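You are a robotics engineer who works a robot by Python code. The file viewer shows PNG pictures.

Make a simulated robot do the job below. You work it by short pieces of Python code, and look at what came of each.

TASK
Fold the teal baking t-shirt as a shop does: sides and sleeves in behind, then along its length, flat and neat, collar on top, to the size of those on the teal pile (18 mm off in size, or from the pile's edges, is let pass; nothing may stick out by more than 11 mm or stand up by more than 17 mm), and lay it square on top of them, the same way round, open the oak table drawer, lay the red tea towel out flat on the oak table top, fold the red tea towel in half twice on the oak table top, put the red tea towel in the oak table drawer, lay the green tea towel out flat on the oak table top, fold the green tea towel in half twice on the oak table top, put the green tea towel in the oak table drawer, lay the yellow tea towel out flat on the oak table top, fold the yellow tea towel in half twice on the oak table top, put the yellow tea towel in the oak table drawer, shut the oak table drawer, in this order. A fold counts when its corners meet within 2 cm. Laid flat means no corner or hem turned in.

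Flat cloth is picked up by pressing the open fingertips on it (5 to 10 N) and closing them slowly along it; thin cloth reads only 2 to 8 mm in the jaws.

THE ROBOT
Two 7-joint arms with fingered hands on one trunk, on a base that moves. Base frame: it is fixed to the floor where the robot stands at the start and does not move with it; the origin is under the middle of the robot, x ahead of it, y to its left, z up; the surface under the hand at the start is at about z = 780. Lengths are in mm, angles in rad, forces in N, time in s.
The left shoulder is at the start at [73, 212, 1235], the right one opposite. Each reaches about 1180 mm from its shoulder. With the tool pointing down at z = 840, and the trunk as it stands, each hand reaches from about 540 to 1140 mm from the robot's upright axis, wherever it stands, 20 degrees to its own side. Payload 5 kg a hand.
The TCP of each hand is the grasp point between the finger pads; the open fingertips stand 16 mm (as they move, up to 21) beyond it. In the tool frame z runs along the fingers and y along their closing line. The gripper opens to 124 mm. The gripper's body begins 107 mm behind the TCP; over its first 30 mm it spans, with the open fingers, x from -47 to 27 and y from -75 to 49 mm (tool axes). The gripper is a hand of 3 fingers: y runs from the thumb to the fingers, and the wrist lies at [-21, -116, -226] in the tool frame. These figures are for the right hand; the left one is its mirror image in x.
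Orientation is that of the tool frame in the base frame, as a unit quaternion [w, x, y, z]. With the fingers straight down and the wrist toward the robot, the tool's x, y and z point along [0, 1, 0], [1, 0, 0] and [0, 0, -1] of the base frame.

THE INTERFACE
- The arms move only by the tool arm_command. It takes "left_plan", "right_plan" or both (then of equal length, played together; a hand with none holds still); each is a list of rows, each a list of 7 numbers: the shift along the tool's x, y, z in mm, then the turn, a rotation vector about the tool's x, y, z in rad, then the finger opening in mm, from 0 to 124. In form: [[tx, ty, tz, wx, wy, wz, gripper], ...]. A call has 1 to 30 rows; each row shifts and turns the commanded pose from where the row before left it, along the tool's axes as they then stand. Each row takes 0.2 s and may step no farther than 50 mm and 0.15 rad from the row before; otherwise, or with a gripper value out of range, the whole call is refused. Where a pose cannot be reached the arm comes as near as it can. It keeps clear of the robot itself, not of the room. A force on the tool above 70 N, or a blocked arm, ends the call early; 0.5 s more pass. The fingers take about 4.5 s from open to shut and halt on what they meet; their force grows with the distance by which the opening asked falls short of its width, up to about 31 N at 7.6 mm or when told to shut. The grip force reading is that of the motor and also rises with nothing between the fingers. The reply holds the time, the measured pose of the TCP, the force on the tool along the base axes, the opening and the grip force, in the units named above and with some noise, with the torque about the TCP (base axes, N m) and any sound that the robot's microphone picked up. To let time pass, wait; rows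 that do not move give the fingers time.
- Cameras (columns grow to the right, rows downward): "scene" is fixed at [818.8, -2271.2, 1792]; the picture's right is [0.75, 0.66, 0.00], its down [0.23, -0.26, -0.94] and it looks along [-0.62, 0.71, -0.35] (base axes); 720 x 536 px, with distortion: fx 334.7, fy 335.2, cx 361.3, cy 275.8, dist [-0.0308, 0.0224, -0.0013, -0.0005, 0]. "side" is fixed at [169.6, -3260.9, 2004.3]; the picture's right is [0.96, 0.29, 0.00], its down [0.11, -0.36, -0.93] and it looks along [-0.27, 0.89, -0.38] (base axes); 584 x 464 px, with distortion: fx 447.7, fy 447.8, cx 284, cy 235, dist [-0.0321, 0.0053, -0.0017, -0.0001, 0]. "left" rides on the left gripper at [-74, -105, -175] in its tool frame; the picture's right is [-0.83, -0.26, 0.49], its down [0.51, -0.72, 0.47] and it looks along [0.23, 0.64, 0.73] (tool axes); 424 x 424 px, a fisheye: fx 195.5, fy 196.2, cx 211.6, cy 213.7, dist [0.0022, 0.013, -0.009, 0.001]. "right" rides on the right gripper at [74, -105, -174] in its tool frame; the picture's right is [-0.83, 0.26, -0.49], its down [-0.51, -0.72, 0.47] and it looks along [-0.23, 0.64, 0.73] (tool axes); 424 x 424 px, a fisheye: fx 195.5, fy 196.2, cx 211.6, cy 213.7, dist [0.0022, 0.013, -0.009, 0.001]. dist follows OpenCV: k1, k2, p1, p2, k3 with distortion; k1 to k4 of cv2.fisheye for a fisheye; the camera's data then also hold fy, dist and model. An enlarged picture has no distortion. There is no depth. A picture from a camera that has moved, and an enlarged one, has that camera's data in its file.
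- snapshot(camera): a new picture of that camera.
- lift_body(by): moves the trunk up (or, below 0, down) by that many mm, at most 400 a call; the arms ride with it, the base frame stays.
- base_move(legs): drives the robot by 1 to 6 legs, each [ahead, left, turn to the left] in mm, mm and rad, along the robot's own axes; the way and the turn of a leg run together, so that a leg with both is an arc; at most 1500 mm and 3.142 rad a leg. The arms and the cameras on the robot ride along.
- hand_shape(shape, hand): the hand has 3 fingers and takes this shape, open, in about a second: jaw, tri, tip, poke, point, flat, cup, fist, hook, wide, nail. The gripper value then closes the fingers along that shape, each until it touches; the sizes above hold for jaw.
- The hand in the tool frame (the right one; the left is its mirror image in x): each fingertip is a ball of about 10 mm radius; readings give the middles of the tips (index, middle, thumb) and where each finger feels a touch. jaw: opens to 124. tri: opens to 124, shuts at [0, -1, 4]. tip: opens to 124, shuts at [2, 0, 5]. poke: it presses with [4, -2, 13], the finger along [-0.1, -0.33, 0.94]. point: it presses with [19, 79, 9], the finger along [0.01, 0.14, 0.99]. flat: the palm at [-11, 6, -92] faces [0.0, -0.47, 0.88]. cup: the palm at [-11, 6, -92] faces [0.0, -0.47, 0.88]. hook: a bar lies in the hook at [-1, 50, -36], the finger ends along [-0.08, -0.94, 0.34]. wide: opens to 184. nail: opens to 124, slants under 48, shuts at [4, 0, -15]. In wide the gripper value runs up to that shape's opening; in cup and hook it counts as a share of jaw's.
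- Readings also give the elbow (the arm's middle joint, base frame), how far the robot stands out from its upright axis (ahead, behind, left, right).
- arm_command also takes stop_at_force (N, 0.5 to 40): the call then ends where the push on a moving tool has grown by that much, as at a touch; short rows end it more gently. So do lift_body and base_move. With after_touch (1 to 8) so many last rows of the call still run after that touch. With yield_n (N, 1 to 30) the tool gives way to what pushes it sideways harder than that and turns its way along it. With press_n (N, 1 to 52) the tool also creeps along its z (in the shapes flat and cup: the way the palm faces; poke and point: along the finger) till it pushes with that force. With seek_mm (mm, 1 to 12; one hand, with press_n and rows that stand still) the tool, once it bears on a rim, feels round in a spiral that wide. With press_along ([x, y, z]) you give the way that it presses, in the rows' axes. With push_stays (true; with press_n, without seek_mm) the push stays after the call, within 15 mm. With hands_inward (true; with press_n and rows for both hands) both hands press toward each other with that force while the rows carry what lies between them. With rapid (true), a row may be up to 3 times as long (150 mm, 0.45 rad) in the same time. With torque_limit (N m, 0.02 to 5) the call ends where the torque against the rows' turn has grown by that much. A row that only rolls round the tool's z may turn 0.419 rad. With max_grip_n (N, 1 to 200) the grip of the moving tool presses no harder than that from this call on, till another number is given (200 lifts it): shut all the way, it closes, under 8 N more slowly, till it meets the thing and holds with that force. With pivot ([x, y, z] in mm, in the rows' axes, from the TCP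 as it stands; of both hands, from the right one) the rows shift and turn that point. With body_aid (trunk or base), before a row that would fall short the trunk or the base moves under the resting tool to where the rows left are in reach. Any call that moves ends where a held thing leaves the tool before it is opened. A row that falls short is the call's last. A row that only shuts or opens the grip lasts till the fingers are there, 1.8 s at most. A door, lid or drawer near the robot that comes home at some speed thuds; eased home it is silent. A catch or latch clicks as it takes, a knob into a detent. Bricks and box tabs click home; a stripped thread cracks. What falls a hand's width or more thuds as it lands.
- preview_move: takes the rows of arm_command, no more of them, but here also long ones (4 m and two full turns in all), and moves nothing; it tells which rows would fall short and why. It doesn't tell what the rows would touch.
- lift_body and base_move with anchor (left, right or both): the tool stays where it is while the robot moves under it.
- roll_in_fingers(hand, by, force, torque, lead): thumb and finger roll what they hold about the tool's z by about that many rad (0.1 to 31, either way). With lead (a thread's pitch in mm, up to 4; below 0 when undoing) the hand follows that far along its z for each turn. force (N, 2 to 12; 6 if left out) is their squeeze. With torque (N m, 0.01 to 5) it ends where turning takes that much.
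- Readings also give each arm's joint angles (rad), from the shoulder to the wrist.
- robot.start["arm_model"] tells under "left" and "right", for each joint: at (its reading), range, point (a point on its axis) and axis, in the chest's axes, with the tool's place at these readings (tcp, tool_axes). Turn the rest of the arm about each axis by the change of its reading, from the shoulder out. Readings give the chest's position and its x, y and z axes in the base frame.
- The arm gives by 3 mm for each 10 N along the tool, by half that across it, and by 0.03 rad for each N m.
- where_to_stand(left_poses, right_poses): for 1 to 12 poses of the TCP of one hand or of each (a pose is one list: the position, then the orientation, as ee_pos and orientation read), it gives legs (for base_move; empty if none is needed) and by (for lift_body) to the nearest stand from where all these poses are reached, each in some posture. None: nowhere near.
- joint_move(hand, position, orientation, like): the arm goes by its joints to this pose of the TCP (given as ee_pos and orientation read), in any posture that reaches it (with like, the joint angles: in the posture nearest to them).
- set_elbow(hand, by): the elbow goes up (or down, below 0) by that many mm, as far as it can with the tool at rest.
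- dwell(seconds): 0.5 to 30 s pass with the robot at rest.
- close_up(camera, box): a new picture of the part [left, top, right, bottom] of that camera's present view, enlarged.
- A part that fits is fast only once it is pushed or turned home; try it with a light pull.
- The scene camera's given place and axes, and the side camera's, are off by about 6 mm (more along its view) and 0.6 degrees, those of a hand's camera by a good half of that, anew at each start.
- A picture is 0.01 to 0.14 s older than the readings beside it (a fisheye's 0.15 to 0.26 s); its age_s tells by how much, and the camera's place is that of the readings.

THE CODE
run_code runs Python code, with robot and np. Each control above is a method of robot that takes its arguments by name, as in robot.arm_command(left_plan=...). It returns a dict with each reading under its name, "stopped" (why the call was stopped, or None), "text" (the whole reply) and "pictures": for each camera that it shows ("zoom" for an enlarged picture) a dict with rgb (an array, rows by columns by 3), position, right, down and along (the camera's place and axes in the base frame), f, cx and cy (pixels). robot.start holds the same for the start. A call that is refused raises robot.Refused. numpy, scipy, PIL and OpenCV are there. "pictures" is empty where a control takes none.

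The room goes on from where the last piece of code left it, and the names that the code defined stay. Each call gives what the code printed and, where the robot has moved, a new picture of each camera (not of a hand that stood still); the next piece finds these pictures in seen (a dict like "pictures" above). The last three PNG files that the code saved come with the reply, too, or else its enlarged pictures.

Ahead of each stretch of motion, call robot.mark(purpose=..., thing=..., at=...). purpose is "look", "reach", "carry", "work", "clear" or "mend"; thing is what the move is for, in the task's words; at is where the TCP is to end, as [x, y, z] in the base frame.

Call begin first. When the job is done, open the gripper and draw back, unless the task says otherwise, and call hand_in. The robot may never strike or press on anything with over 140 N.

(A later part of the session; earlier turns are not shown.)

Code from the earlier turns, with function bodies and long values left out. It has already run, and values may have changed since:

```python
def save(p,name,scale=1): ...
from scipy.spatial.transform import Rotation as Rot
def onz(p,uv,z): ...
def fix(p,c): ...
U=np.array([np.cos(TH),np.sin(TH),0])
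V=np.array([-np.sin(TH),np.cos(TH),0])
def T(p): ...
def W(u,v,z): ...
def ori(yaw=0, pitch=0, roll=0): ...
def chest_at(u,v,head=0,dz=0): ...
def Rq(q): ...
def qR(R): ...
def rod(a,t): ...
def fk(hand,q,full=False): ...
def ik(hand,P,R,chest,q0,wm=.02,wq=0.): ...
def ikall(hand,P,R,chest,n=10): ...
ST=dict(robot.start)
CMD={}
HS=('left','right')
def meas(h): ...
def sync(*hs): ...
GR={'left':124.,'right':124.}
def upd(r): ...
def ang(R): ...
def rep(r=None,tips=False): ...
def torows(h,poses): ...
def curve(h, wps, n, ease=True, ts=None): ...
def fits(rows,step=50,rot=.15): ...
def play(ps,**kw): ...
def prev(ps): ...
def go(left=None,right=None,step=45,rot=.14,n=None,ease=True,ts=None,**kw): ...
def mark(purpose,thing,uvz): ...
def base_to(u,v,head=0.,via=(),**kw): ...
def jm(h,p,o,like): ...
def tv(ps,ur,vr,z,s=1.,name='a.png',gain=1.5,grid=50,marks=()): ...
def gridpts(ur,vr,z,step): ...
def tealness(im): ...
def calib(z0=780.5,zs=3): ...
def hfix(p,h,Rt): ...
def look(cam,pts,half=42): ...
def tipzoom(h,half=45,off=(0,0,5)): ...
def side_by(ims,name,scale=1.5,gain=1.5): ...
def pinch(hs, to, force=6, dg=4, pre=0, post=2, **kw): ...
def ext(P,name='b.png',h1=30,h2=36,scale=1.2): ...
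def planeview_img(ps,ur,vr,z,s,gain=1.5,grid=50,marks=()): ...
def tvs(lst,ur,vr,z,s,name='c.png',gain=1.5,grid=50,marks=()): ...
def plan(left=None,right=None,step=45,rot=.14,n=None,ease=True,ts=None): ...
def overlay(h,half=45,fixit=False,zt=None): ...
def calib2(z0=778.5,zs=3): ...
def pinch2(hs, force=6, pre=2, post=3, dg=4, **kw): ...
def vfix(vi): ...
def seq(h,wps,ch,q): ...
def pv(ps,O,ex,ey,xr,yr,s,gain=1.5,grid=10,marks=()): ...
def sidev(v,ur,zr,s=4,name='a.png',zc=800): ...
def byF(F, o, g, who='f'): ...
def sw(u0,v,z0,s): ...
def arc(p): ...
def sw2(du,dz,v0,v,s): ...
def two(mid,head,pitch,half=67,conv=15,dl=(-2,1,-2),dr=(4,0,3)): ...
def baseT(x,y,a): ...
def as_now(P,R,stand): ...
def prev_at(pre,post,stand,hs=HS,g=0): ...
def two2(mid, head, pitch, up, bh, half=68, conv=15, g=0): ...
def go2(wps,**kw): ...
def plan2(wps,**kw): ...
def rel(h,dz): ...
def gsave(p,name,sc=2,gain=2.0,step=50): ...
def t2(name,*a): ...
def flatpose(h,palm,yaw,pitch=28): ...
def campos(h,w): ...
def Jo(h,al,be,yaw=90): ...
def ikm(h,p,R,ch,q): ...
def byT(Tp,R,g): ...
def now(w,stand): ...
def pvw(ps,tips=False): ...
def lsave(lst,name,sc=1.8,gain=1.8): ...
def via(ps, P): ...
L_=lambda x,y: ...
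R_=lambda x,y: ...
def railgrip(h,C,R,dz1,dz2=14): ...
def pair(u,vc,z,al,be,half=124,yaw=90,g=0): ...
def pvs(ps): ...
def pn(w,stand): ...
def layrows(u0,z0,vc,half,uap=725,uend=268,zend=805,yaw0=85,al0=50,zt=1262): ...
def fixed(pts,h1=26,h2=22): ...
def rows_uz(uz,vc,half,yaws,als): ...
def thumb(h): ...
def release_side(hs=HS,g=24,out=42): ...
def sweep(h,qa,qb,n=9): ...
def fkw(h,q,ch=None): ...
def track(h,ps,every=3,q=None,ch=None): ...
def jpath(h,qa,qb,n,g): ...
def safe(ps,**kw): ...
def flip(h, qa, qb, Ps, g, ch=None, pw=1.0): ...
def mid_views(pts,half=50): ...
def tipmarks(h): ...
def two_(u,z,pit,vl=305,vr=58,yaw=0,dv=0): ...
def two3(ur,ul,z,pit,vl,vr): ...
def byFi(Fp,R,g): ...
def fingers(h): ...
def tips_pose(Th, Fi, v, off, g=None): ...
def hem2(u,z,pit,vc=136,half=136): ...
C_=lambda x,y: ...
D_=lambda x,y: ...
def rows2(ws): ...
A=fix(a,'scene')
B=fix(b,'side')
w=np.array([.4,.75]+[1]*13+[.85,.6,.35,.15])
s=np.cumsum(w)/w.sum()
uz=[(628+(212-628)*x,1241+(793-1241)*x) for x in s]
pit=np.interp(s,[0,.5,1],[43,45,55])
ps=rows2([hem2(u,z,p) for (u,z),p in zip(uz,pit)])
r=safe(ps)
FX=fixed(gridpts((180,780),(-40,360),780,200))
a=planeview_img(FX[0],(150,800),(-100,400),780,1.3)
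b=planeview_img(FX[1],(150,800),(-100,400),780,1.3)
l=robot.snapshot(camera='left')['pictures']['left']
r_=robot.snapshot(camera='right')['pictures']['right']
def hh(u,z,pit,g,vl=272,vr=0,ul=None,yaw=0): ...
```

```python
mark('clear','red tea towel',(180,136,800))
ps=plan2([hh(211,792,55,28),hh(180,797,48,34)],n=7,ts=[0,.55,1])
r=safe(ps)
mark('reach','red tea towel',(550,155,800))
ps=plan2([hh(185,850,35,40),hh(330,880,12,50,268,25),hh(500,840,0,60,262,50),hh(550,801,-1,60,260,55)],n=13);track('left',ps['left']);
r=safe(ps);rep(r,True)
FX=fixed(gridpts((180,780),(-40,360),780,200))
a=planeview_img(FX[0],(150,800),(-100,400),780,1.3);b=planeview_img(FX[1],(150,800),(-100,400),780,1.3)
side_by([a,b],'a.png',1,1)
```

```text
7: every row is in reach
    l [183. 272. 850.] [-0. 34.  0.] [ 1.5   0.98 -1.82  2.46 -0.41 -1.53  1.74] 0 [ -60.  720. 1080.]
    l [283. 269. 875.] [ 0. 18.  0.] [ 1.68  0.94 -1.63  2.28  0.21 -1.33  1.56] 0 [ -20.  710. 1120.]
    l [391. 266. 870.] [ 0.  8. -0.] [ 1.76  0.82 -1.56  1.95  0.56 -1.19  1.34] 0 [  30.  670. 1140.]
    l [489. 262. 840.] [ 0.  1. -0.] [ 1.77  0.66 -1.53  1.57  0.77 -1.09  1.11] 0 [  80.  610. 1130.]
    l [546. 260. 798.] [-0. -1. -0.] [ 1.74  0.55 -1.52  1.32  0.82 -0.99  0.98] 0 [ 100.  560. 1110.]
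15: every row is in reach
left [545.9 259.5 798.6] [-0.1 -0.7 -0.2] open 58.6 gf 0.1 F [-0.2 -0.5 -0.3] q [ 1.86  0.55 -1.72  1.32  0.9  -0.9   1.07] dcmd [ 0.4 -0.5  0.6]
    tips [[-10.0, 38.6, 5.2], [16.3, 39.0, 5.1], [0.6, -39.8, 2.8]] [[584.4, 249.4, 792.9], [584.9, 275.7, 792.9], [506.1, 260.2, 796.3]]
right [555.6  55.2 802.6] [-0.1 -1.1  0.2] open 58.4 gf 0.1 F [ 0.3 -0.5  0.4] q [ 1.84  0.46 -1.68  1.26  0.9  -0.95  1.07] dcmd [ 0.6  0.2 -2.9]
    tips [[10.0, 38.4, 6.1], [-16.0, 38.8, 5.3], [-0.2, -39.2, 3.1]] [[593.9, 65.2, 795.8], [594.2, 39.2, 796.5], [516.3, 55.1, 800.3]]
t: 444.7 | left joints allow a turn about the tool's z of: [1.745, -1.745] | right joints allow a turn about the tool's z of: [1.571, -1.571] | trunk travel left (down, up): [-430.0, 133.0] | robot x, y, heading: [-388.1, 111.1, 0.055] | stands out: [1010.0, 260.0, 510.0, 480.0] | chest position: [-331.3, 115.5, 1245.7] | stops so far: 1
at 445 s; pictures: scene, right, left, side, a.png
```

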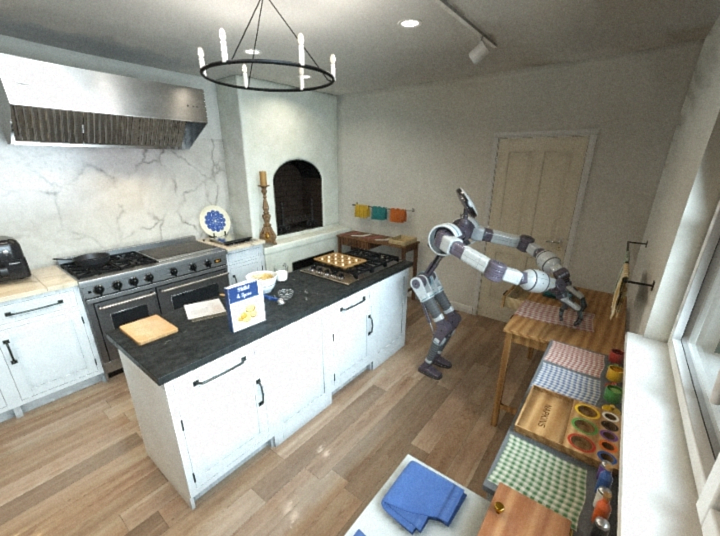

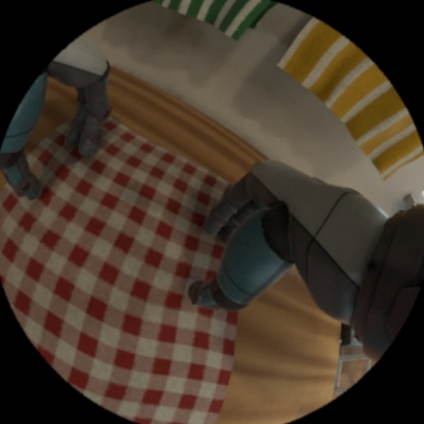

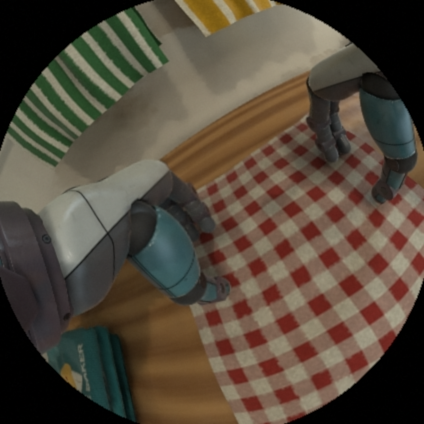

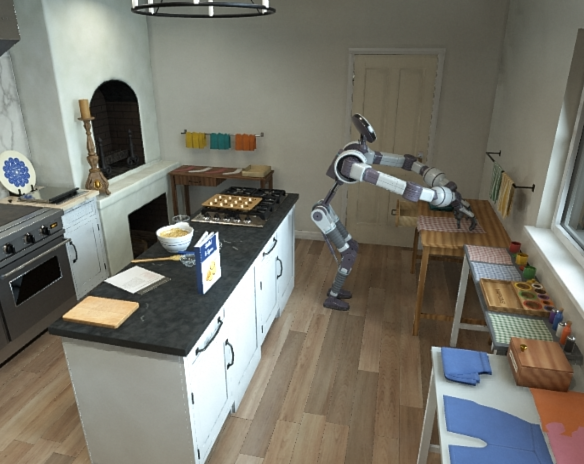

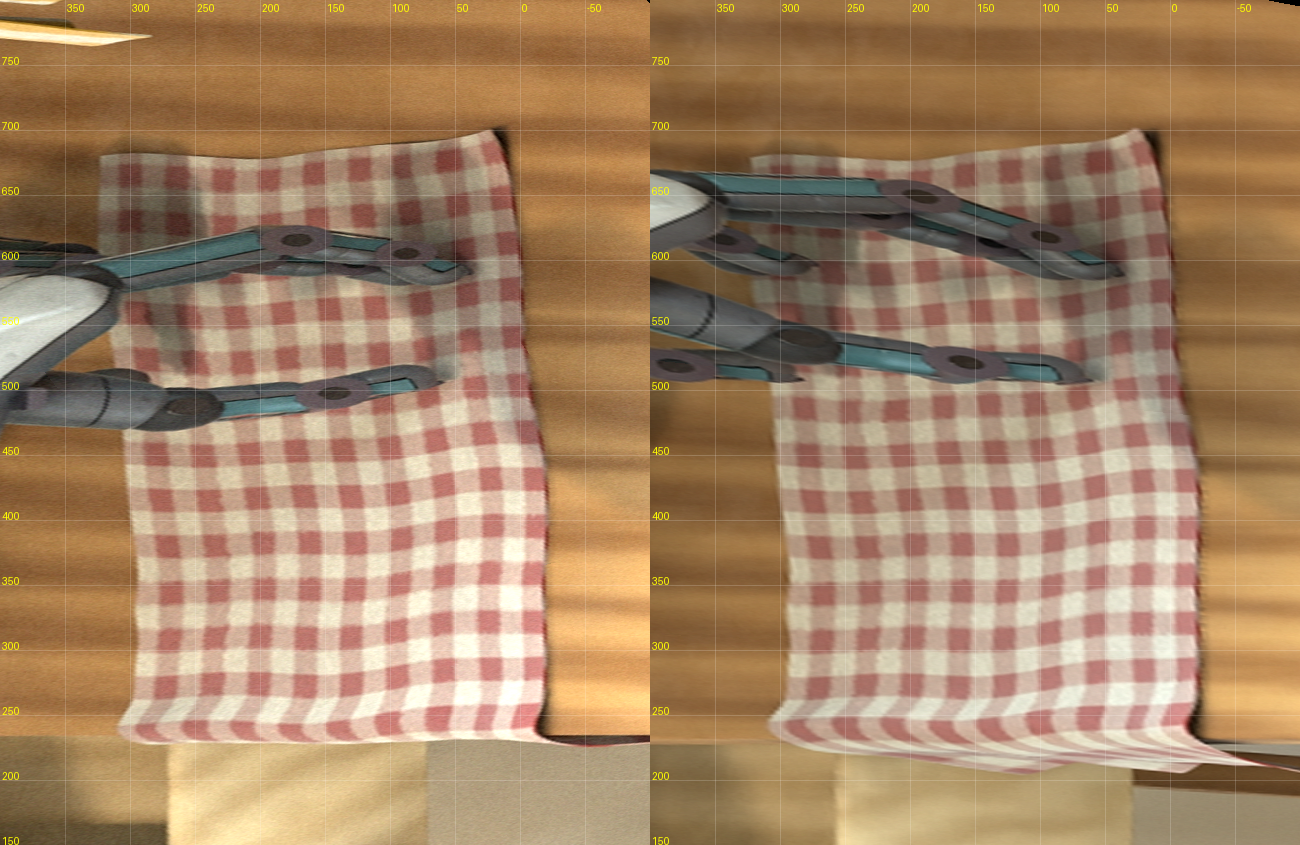

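```python
def slide(d,force=3,pre=3,w=(.5,1,1,1,.5),**kw):
    # d: hand -> (du,dv,dyaw deg) ; pressed slide along the table
    w=np.array(w,float)/sum(w);a={}
    for h,(du,dv,dy) in d.items():
        p,R=CMD[h];ps=[(p,R,GR[h])]*pre
        for s in np.cumsum(w): ps.append((p+s*(du*U+dv*V),Rot.from_rotvec([0,0,np.radians(dy*s)]).as_matrix()@R,GR[h]))
        a[h+'_plan']=torows(h,ps)
    r=upd(robot.arm_command(**a,press_n=force,**kw));sync(*d);return r
mark('work','red tea towel',(614,142,792))
r=slide({'left':(68,-14,0),'right':(58,-14,0)},3,pre=4);rep(r,True)
FX=fixed(gridpts((180,780),(-40,360),780,200))
a=planeview_img(FX[0],(150,800),(-100,400),780,1.3);b=planeview_img(FX[1],(150,800),(-100,400),780,1.3)
side_by([a,b],'a.png',1,1)
```

```text
left [613.9 245.6 787.5] [-0.3 -0.7 -0.2] open 59.0 gf 0.0 F [-0.9 -0.5  0.9] q [ 1.82  0.39 -1.67  1.    1.   -0.84  0.88] dcmd [0. 0. 0.]
    tips [[-10.0, 38.6, 5.2], [14.2, 38.9, 5.9], [0.6, -39.8, 2.8]] [[652.4, 235.4, 781.8], [652.8, 259.6, 781.0], [574.1, 246.4, 785.2]]
right [613.6  41.1 801.7] [-0.1 -1.1  0.1] open 59.0 gf 0.0 F [-0.9 -0.6  3.5] q [ 1.83  0.36 -1.64  1.    0.98 -0.88  0.89] dcmd [0. 0. 0.]
    tips [[10.0, 38.4, 6.1], [-16.0, 38.8, 5.3], [-0.2, -39.2, 3.1]] [[651.9, 51.0, 794.9], [652.2, 25.0, 795.7], [574.3, 41.0, 799.3]]
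t: 447.1 | left joints allow a turn about the tool's z of: [1.047, -1.222] | right joints allow a turn about the tool's z of: [1.222, -1.047] | trunk travel left (down, up): [-430.0, 133.0] | robot x, y, heading: [-388.0, 111.1, 0.055] | stands out: [1080.0, 260.0, 440.0, 430.0] | chest position: [-332.3, 115.5, 1245.7] | stops so far: 1
at 447 s; pictures: scene, right, left, side, a.png
```

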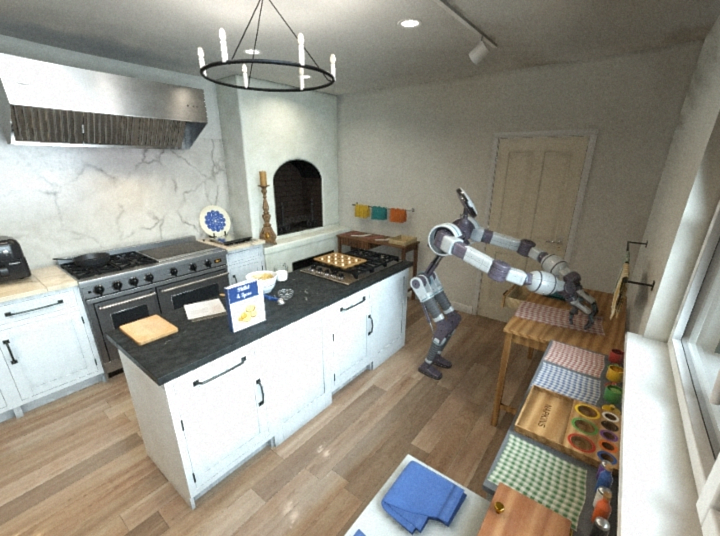

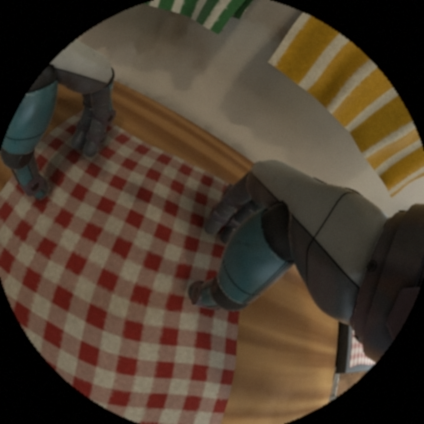

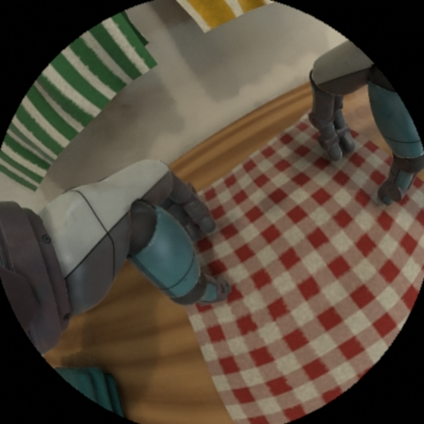

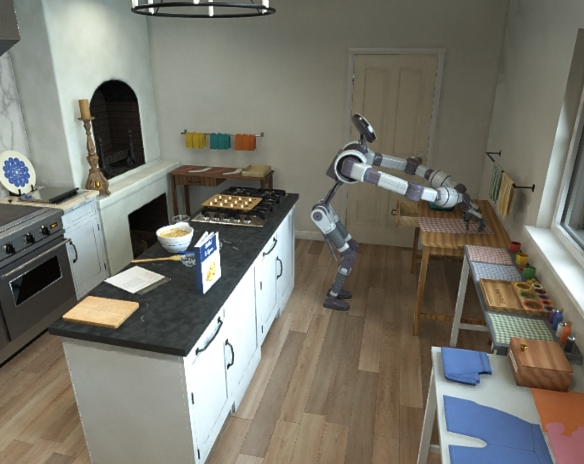

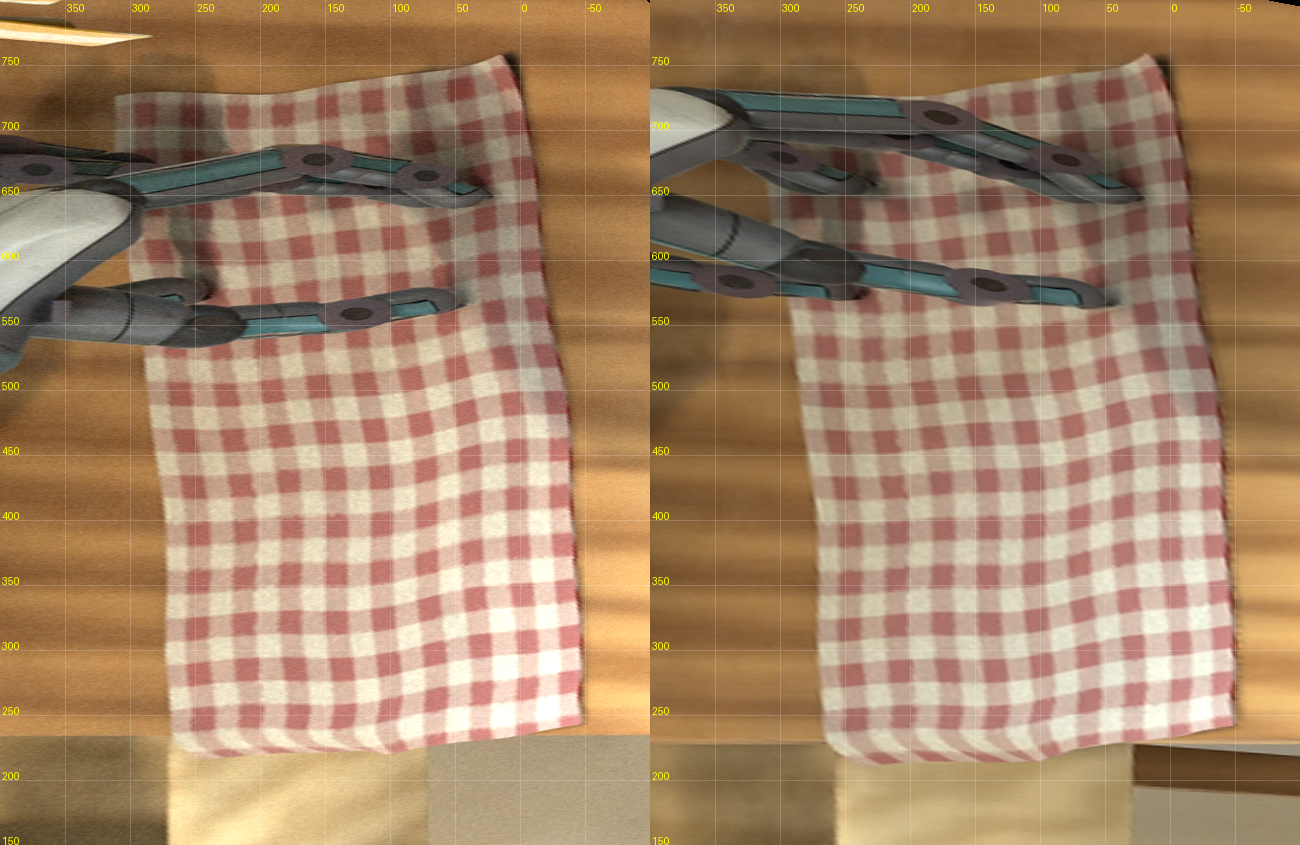

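```python
mark('work','red tea towel',(638,243,788))
r=slide({'left':(25,-3,-4),'right':(3,-3,-4)},3,pre=1,w=(.6,1,1,.6));rep(r,True)
FX=fixed(gridpts((180,780),(-40,360),780,200))
a=planeview_img(FX[0],(150,800),(-100,400),780,1.3);b=planeview_img(FX[1],(150,800),(-100,400),780,1.3)
side_by([a,b],'a.png',1,1)
```

```text
left [638.4 243.1 787.3] [-4.2 -0.5 -0.2] open 59.5 gf 0.1 F [-1.3 -0.2  3.6] q [ 1.81  0.33 -1.63  0.87  1.09 -0.78  0.69] dcmd [0. 0. 0.]
    tips [[-7.3, 39.7, 4.8], [15.0, 39.3, 4.1], [0.6, -39.8, 2.8]] [[677.4, 232.9, 782.2], [678.7, 255.2, 782.8], [598.7, 246.6, 784.8]]
right [616.9  38.4 801.9] [-3.8 -0.9 -0.1] open 59.7 gf 0.0 F [0.3 0.5 4.3] q [ 1.83  0.35 -1.64  0.99  0.96 -0.91  0.96] dcmd [0. 0. 0.]
    tips [[10.0, 38.4, 6.1], [-15.2, 39.4, 5.1], [-0.1, -40.9, 3.3]] [[655.8, 45.8, 795.2], [655.1, 20.6, 796.2], [576.0, 41.0, 799.2]]
t: 448.7 | left joints allow a turn about the tool's z of: [0.698, -1.047] | right joints allow a turn about the tool's z of: [1.047, -1.047] | trunk travel left (down, up): [-430.0, 133.0] | robot x, y, heading: [-388.0, 111.1, 0.055] | stands out: [1100.0, 260.0, 410.0, 420.0] | chest position: [-332.3, 115.6, 1245.8] | stops so far: 1
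at 449 s; pictures: scene, right, left, side, a.png
```

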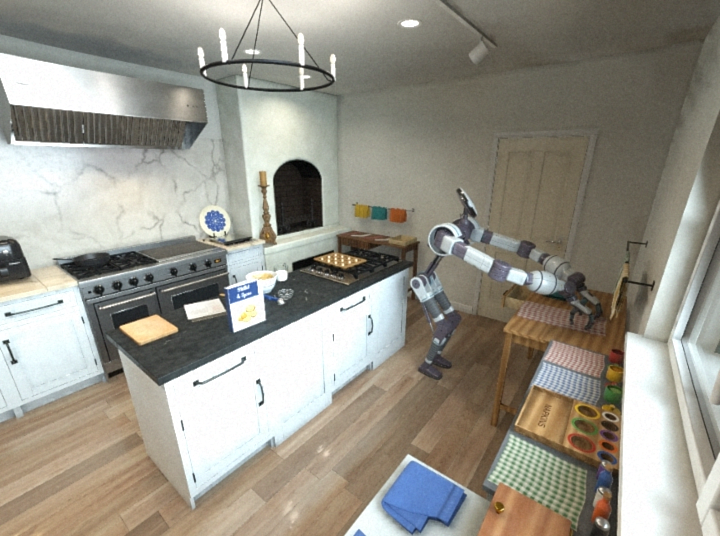

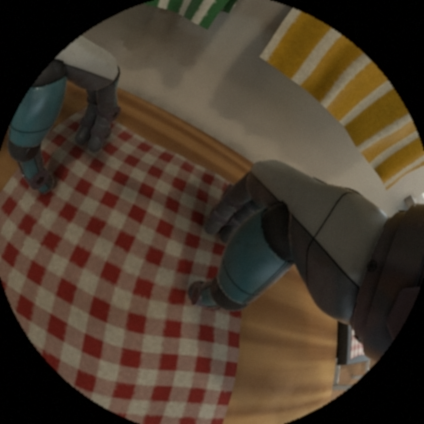

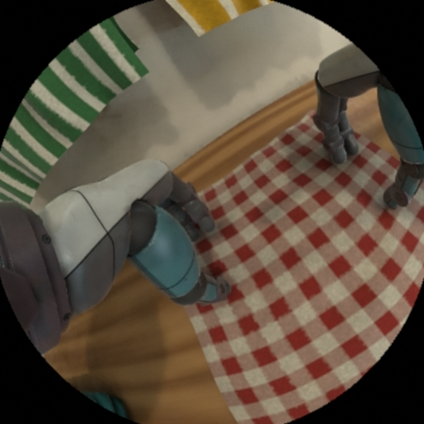

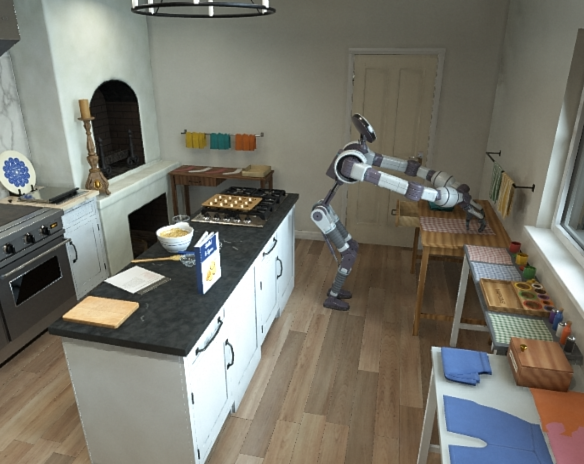

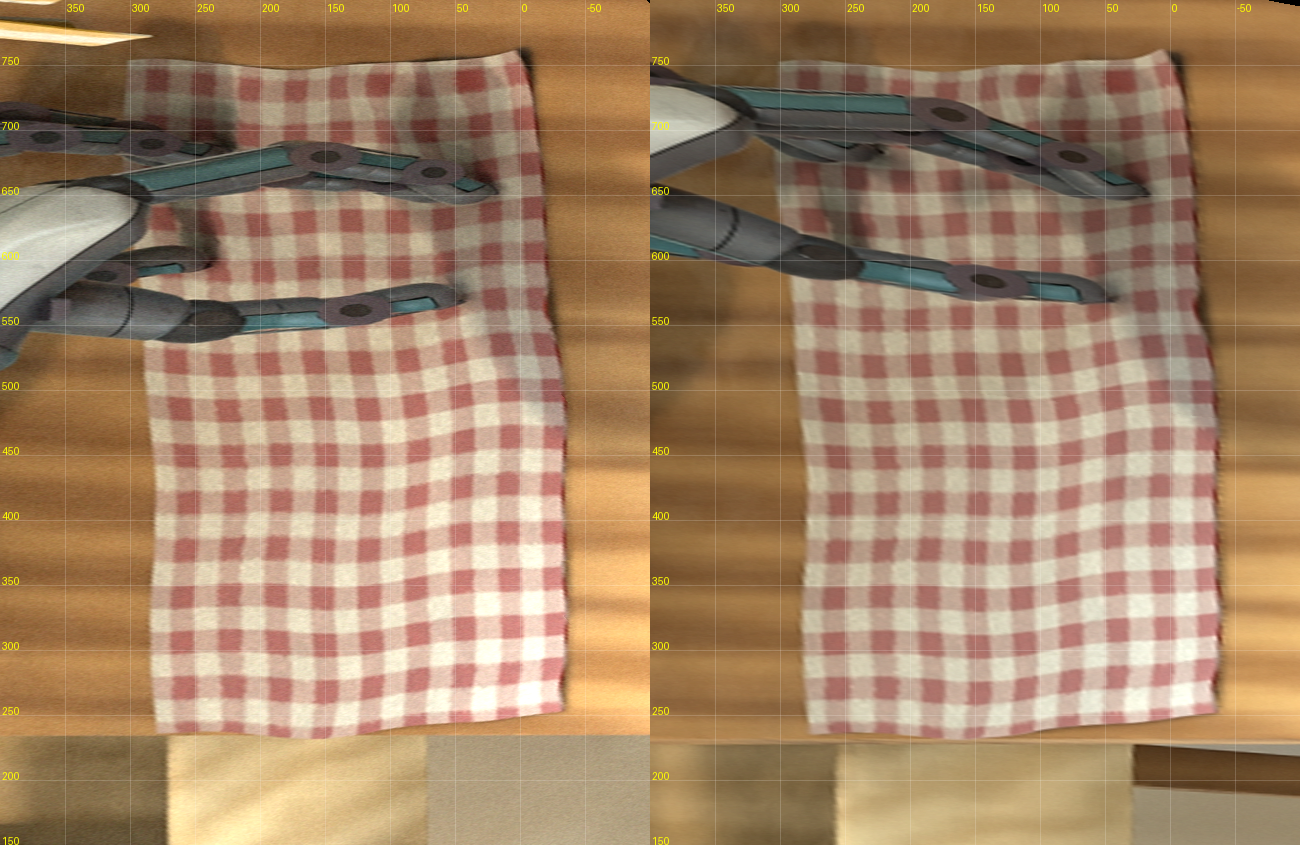

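```python
oL=np.array([-4.5,-2.5]);oR=np.array([5,4.])
def sw(Th,FiL,FiR,vl,vr,g=None,ThR=None): return dict(left=tips_pose(Th,FiL,vl+3,oL,g),right=tips_pose(Th if ThR is None else ThR,FiR,vr-2,oR,g))
vl,vr=257,-11
mark('reach','red tea towel',(240,123,780))
up={h:(tuple(T(CMD[h][0])+[-15,0,30]),CMD[h][1],60) for h in HS}
ps=plan2([up,hh(420,845,10,52,255,15),sw((212,812),(262,838),(272,842),vl,vr),sw((211,762),(257,799),(273,799),vl,vr)],n=15);track('left',ps['left'],5)
r=safe(ps);rep(r,True)
FX=fixed(gridpts((180,780),(-40,360),780,200))
a=planeview_img(FX[0],(150,800),(-100,400),780,1.3);b=planeview_img(FX[1],(150,800),(-100,400),780,1.3)
side_by([a,b],'a.png',1,1)
side_by([tipzoom('left',60),tipzoom('right',60)],'b.png',1.5,1.8)
```

```text
l [515. 249. 838.] [-2.  5.  0.] [ 1.8   0.63 -1.6   1.53  0.7  -0.99  1.15] 0 [  90.  600. 1140.]
    l [320. 258. 839.] [ 0. 17.  0.] [ 1.61  0.88 -1.59  2.15  0.18 -1.27  1.53] 0 [  -0.  690. 1100.]
    l [227. 260. 792.] [-0. 37.  0.] [ 1.31  0.91 -1.67  2.26 -0.54 -1.41  1.74] 0 [ -70.  700. 1020.]
    l [227. 260. 781.] [-0. 39. -0.] [ 1.27  0.91 -1.67  2.24 -0.61 -1.41  1.76] 0 [ -80.  700. 1010.]
16: every row is in reach
left [227.1 258.7 782.7] [-0.1 38.4  0.1] open 38.9 gf 0.1 F [-0.3 -0.4  0.1] q [ 1.47  0.88 -1.88  2.24 -0.56 -1.48  1.86] dcmd [ 0.2 -1.3  1.4]
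    tips [[-7.6, 27.8, 5.4], [15.0, 29.0, 5.2], [0.3, -29.0, 3.2]] [[252.3, 251.1, 795.7], [253.1, 273.7, 796.7], [206.4, 259.0, 762.2]]
right [244.5 -12.5 787.9] [-0.2 30.5  0.1] open 51.0 gf 0.1 F [ 0.3 -0.4  0.3] q [ 1.52  0.94 -1.83  2.25 -0.35 -1.36  1.8 ] dcmd [-0.4  0.5 -0.2]
    tips [[7.7, 35.3, 4.9], [-16.0, 35.1, 4.5], [-0.2, -36.1, 3.6]] [[277.4, -4.9, 801.6], [277.0, -28.6, 801.8], [215.2, -12.6, 766.5]]
t: 452.5 | left joints allow a turn about the tool's z of: [1.745, -2.618] | right joints allow a turn about the tool's z of: [1.047, -1.571] | trunk travel left (down, up): [-430.0, 133.0] | robot x, y, heading: [-388.0, 111.1, 0.055] | stands out: [670.0, 260.0, 640.0, 660.0] | chest position: [-330.8, 115.7, 1245.0] | stops so far: 1
at 453 s; pictures: scene, right, left, side, a.png, b.png
```

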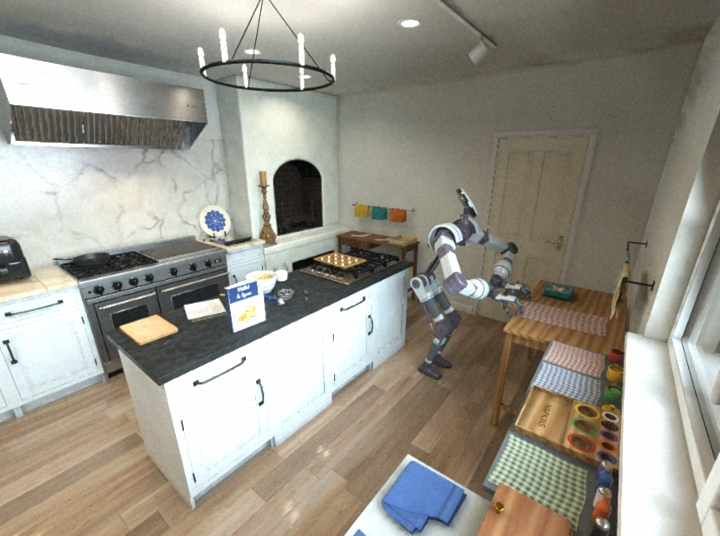

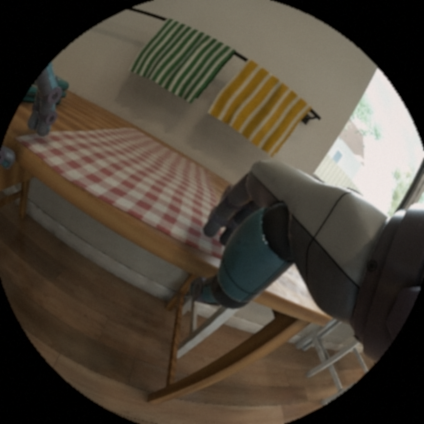

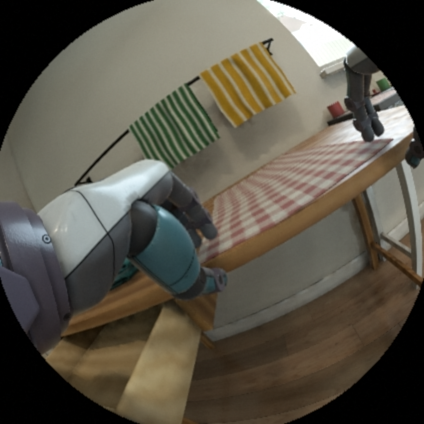

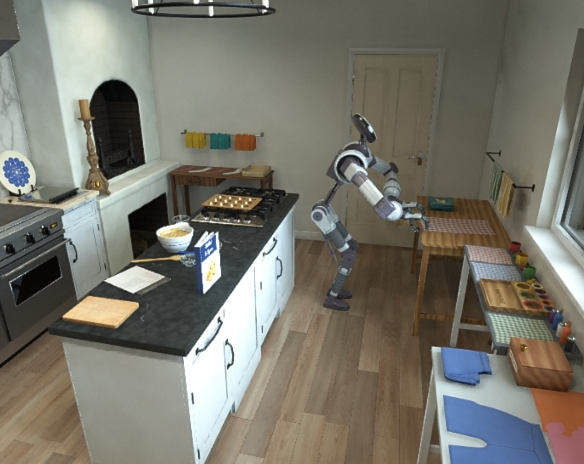

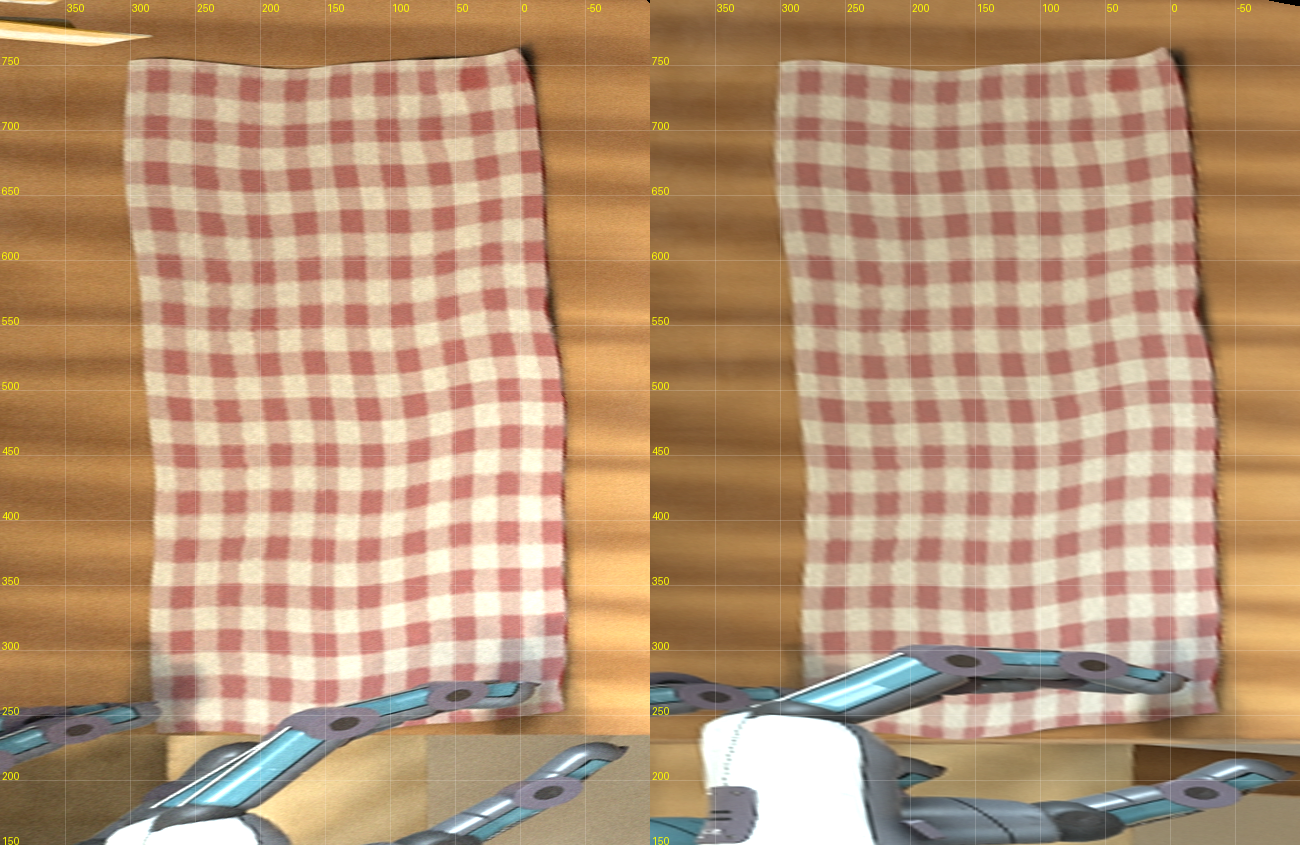

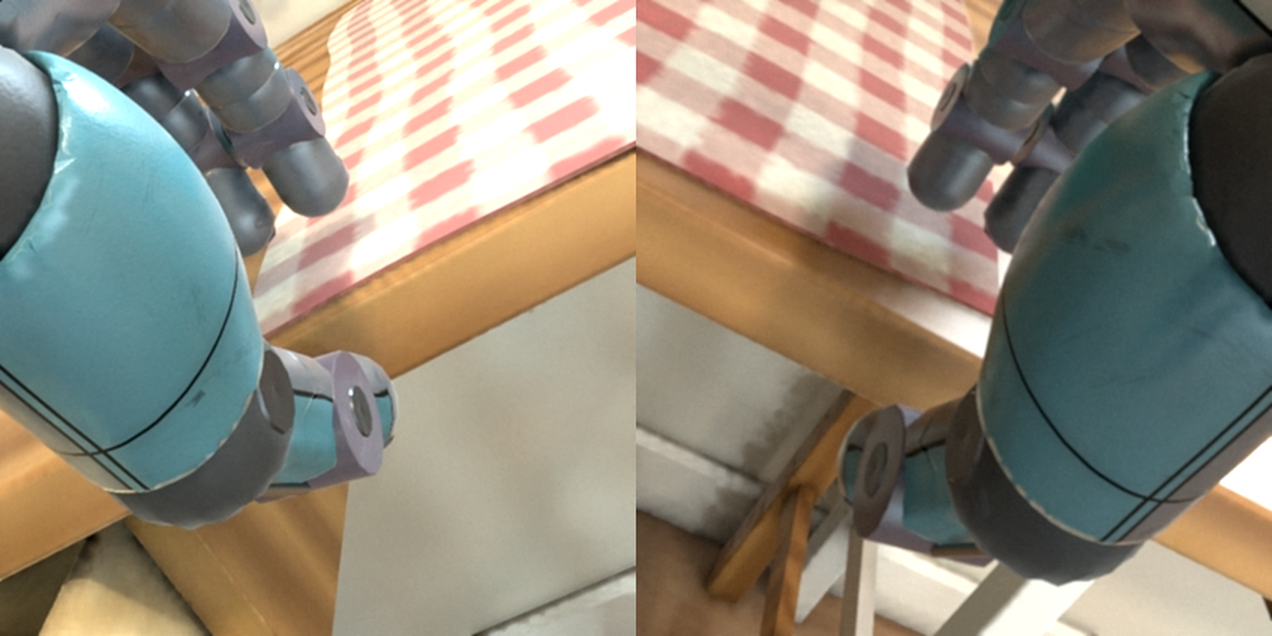

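```python
mark('reach','red tea towel',(228,123,778))
ps=plan2([sw((216,758),(257,787.5),(273,787.5),vl,vr)],n=3,ease=False)
r=safe(ps);rep(None,True)
ok=all(ST[h+'_contact_force'][2]>0.8 for h in HS);print(ok)
if ok:
    ps=plan2([sw((217,760),(248,787.5),(256,787.5),vl,vr),sw((218,764),(239,787.5),(239,787.5),vl,vr)],n=7,ease=False)
    r=safe(ps);rep(None,True)
side_by([tipzoom('left',60),tipzoom('right',60)],'b.png',1.5,1.8)
```

```text
3: every row is in reach
left [229.7 258.7 775.5] [-0.1 35.3  0.2] open 30.6 gf 0.1 F [-0.2 -0.6  0.2] q [ 1.48  0.88 -1.87  2.24 -0.49 -1.45  1.84] dcmd [ 0.2 -1.3  1.8]
    tips [[-8.2, 23.1, 5.7], [14.6, 25.7, 4.7], [-0.3, -24.1, 2.9]] [[251.9, 250.5, 784.2], [253.4, 273.3, 786.5], [211.7, 258.4, 759.2]]
right [247.2 -12.8 783.2] [-0.3 27.6  0.3] open 45.1 gf 0.1 F [-0.5 -0.5  9. ] q [ 1.53  0.94 -1.81  2.24 -0.27 -1.33  1.78] dcmd [-0.4  0.2  2.7]
    tips [[7.9, 31.0, 5.1], [-16.6, 31.9, 4.7], [0.4, -30.2, 3.5]] [[277.0, -5.0, 793.1], [277.6, -29.5, 793.7], [222.0, -12.2, 766.1]]
False
at 454 s; pictures: scene, right, left, side, b.png
```

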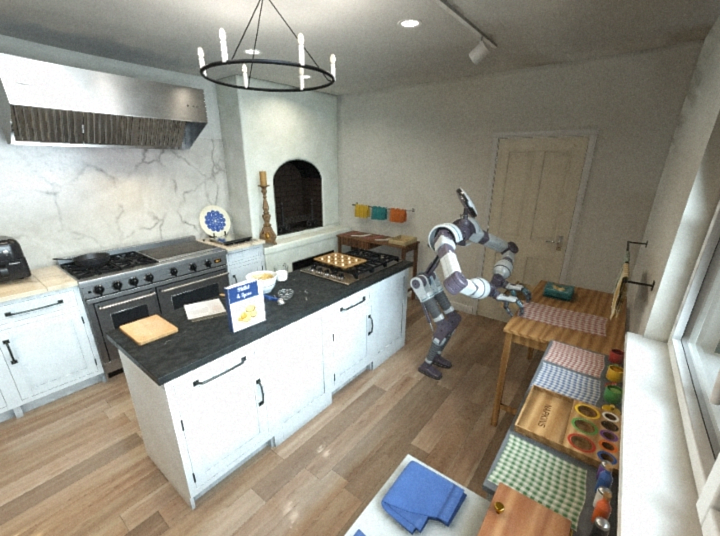

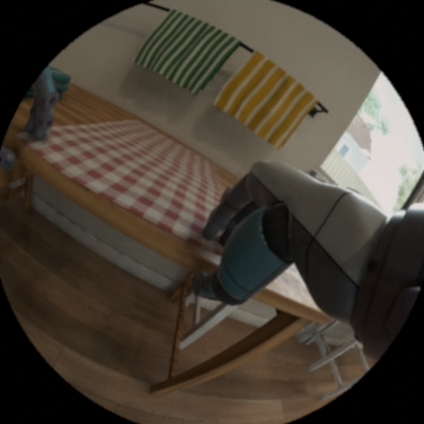

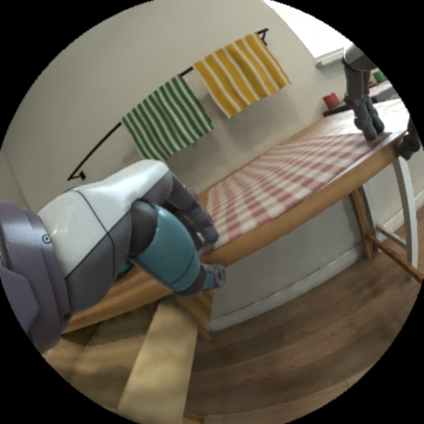

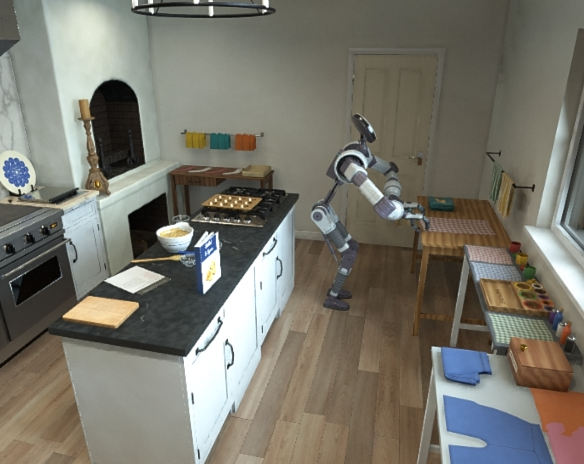

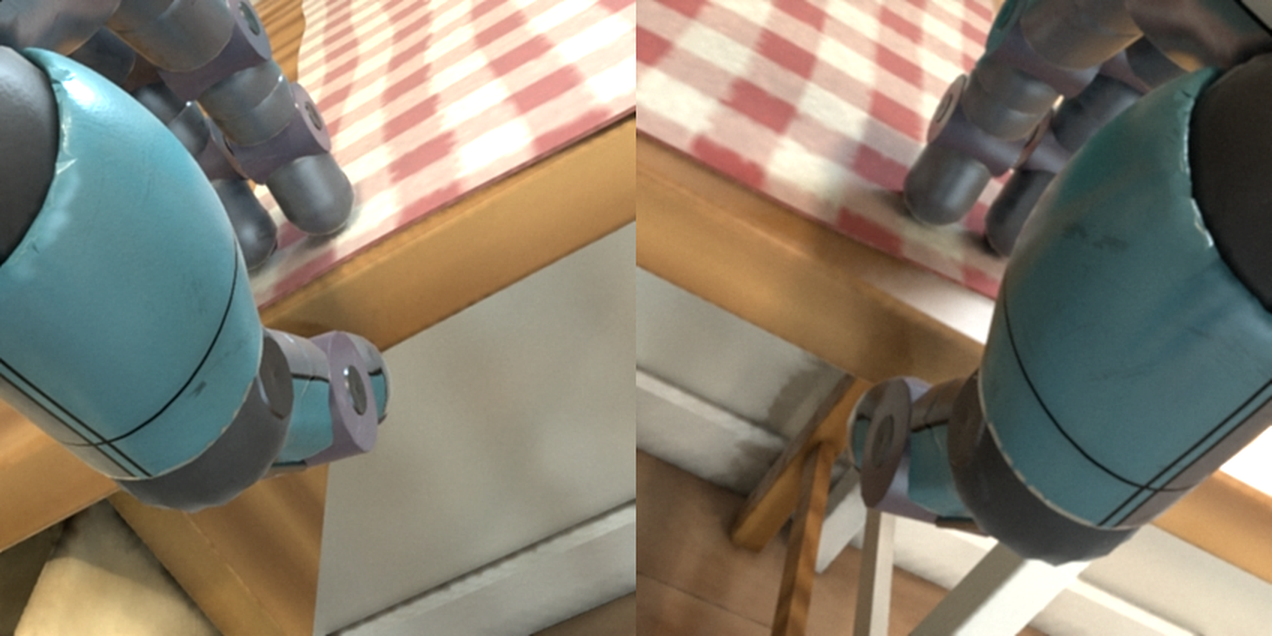

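```python
oL=np.array([-4.5,-6.5]);oR=np.array([5,5.5])
ps=plan2([sw((216,758),(256.5,787.5),(272,787.5),vl,vr),sw((217,760),(248,787.5),(256,787.5),vl,vr),sw((218,764),(239,787.5),(239,787.5),vl,vr)],n=8,ease=False,ts=[0,2,5,8])
r=safe(ps);rep(None,True)
side_by([tipzoom('left',60),tipzoom('right',60)],'b.png',1.5,1.8)
```

```text
8: every row is in reach
left [221.1 258.3 774.3] [ 0.  47.8  0. ] open 18.2 gf 0.1 F [ 0.9 -0.6  2. ] q [ 1.4   0.85 -1.92  2.18 -0.8  -1.55  1.93] dcmd [ 0.2 -1.7  2.3]
    tips [[-8.0, 18.8, 3.7], [15.8, 18.8, 5.0], [0.2, -14.4, 2.8]] [[236.4, 250.3, 785.7], [237.4, 274.1, 784.9], [213.5, 258.5, 761.7]]
right [230.1 -12.9 784.5] [-0.8 48.   0.7] open 14.2 gf 2.2 F [ 0.4 -0.6  2.7] q [ 1.39  0.91 -1.89  2.19 -0.8  -1.49  1.94] dcmd [-0.2  0.1  0.5]
    tips [[7.9, 16.4, 5.0], [-16.3, 17.1, 4.9], [-0.6, -16.6, 2.1]] [[244.9, -5.1, 793.4], [245.1, -29.3, 793.8], [220.6, -13.3, 770.8]]
at 456 s; pictures: scene, right, left, side, b.png
```

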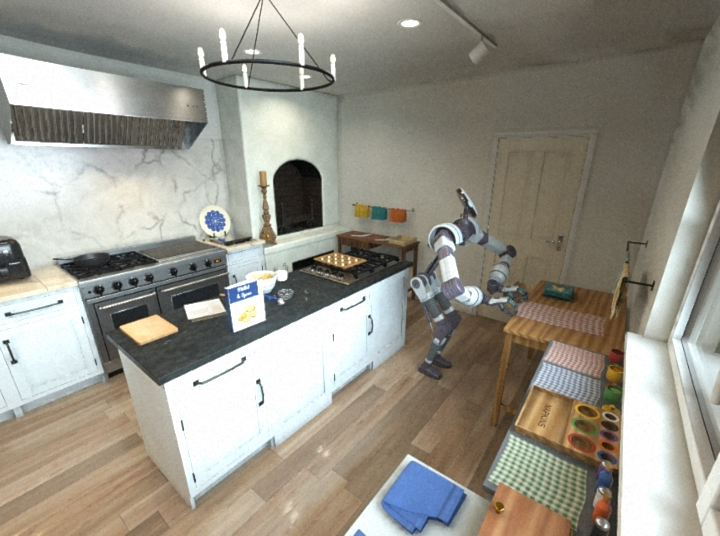

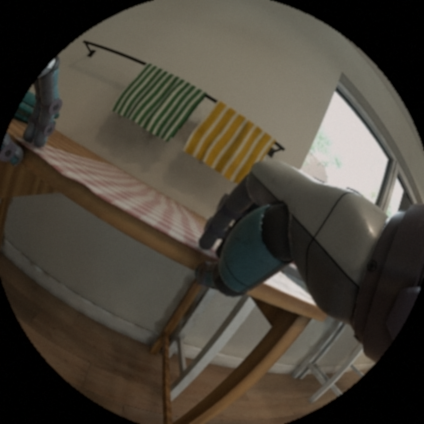

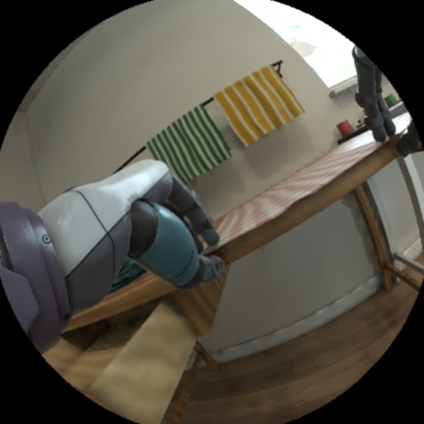

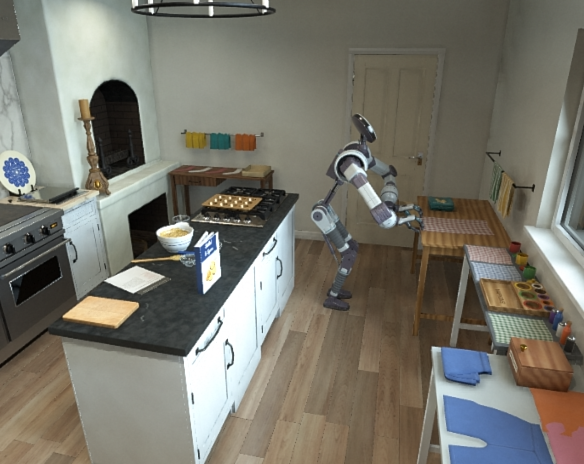

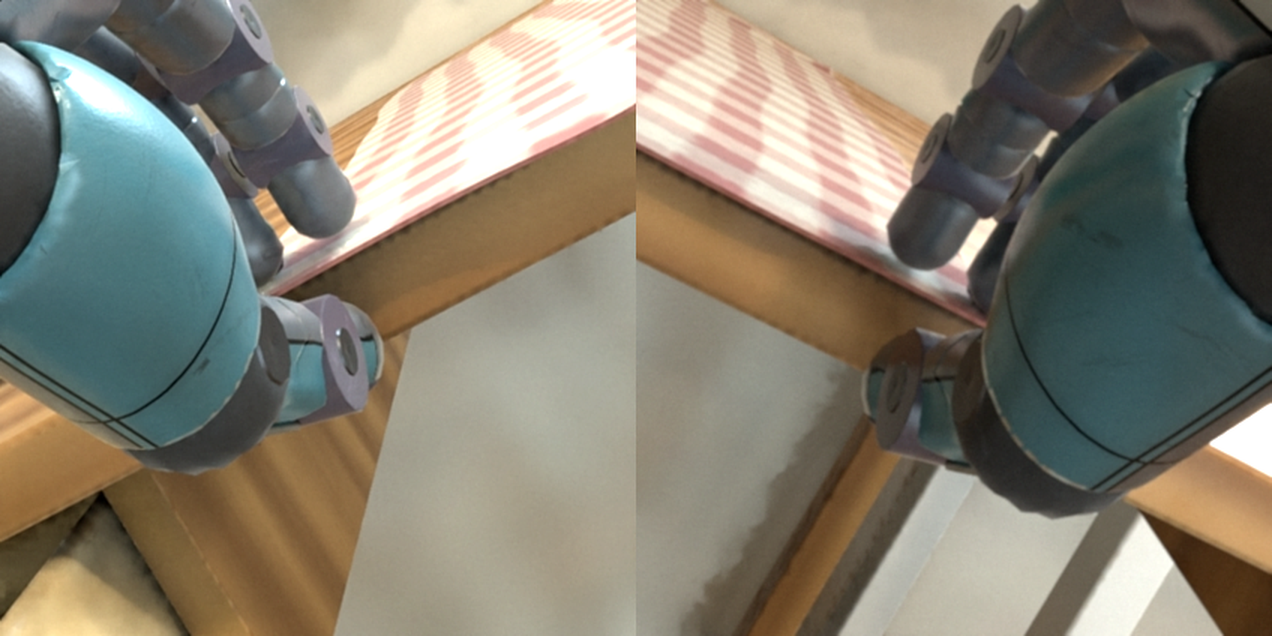

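```python
FX=fixed(gridpts((180,780),(-40,360),780,200))
a=planeview_img(FX[0],(150,800),(-100,400),780,1.3);b=planeview_img(FX[1],(150,800),(-100,400),780,1.3)
side_by([a,b],'a.png',1,1)
F2=fixed([W(230,v,780) for v in(-20,60,140,220,290)],12,10)
a=planeview_img(F2[0],(180,300),(-70,330),779,3,grid=10);b=planeview_img(F2[1],(180,300),(-70,330),779,3,grid=10)
save(np.vstack([a,b]),'b.png')
```

```text
at 456 s; pictures: a.png, b.png
```

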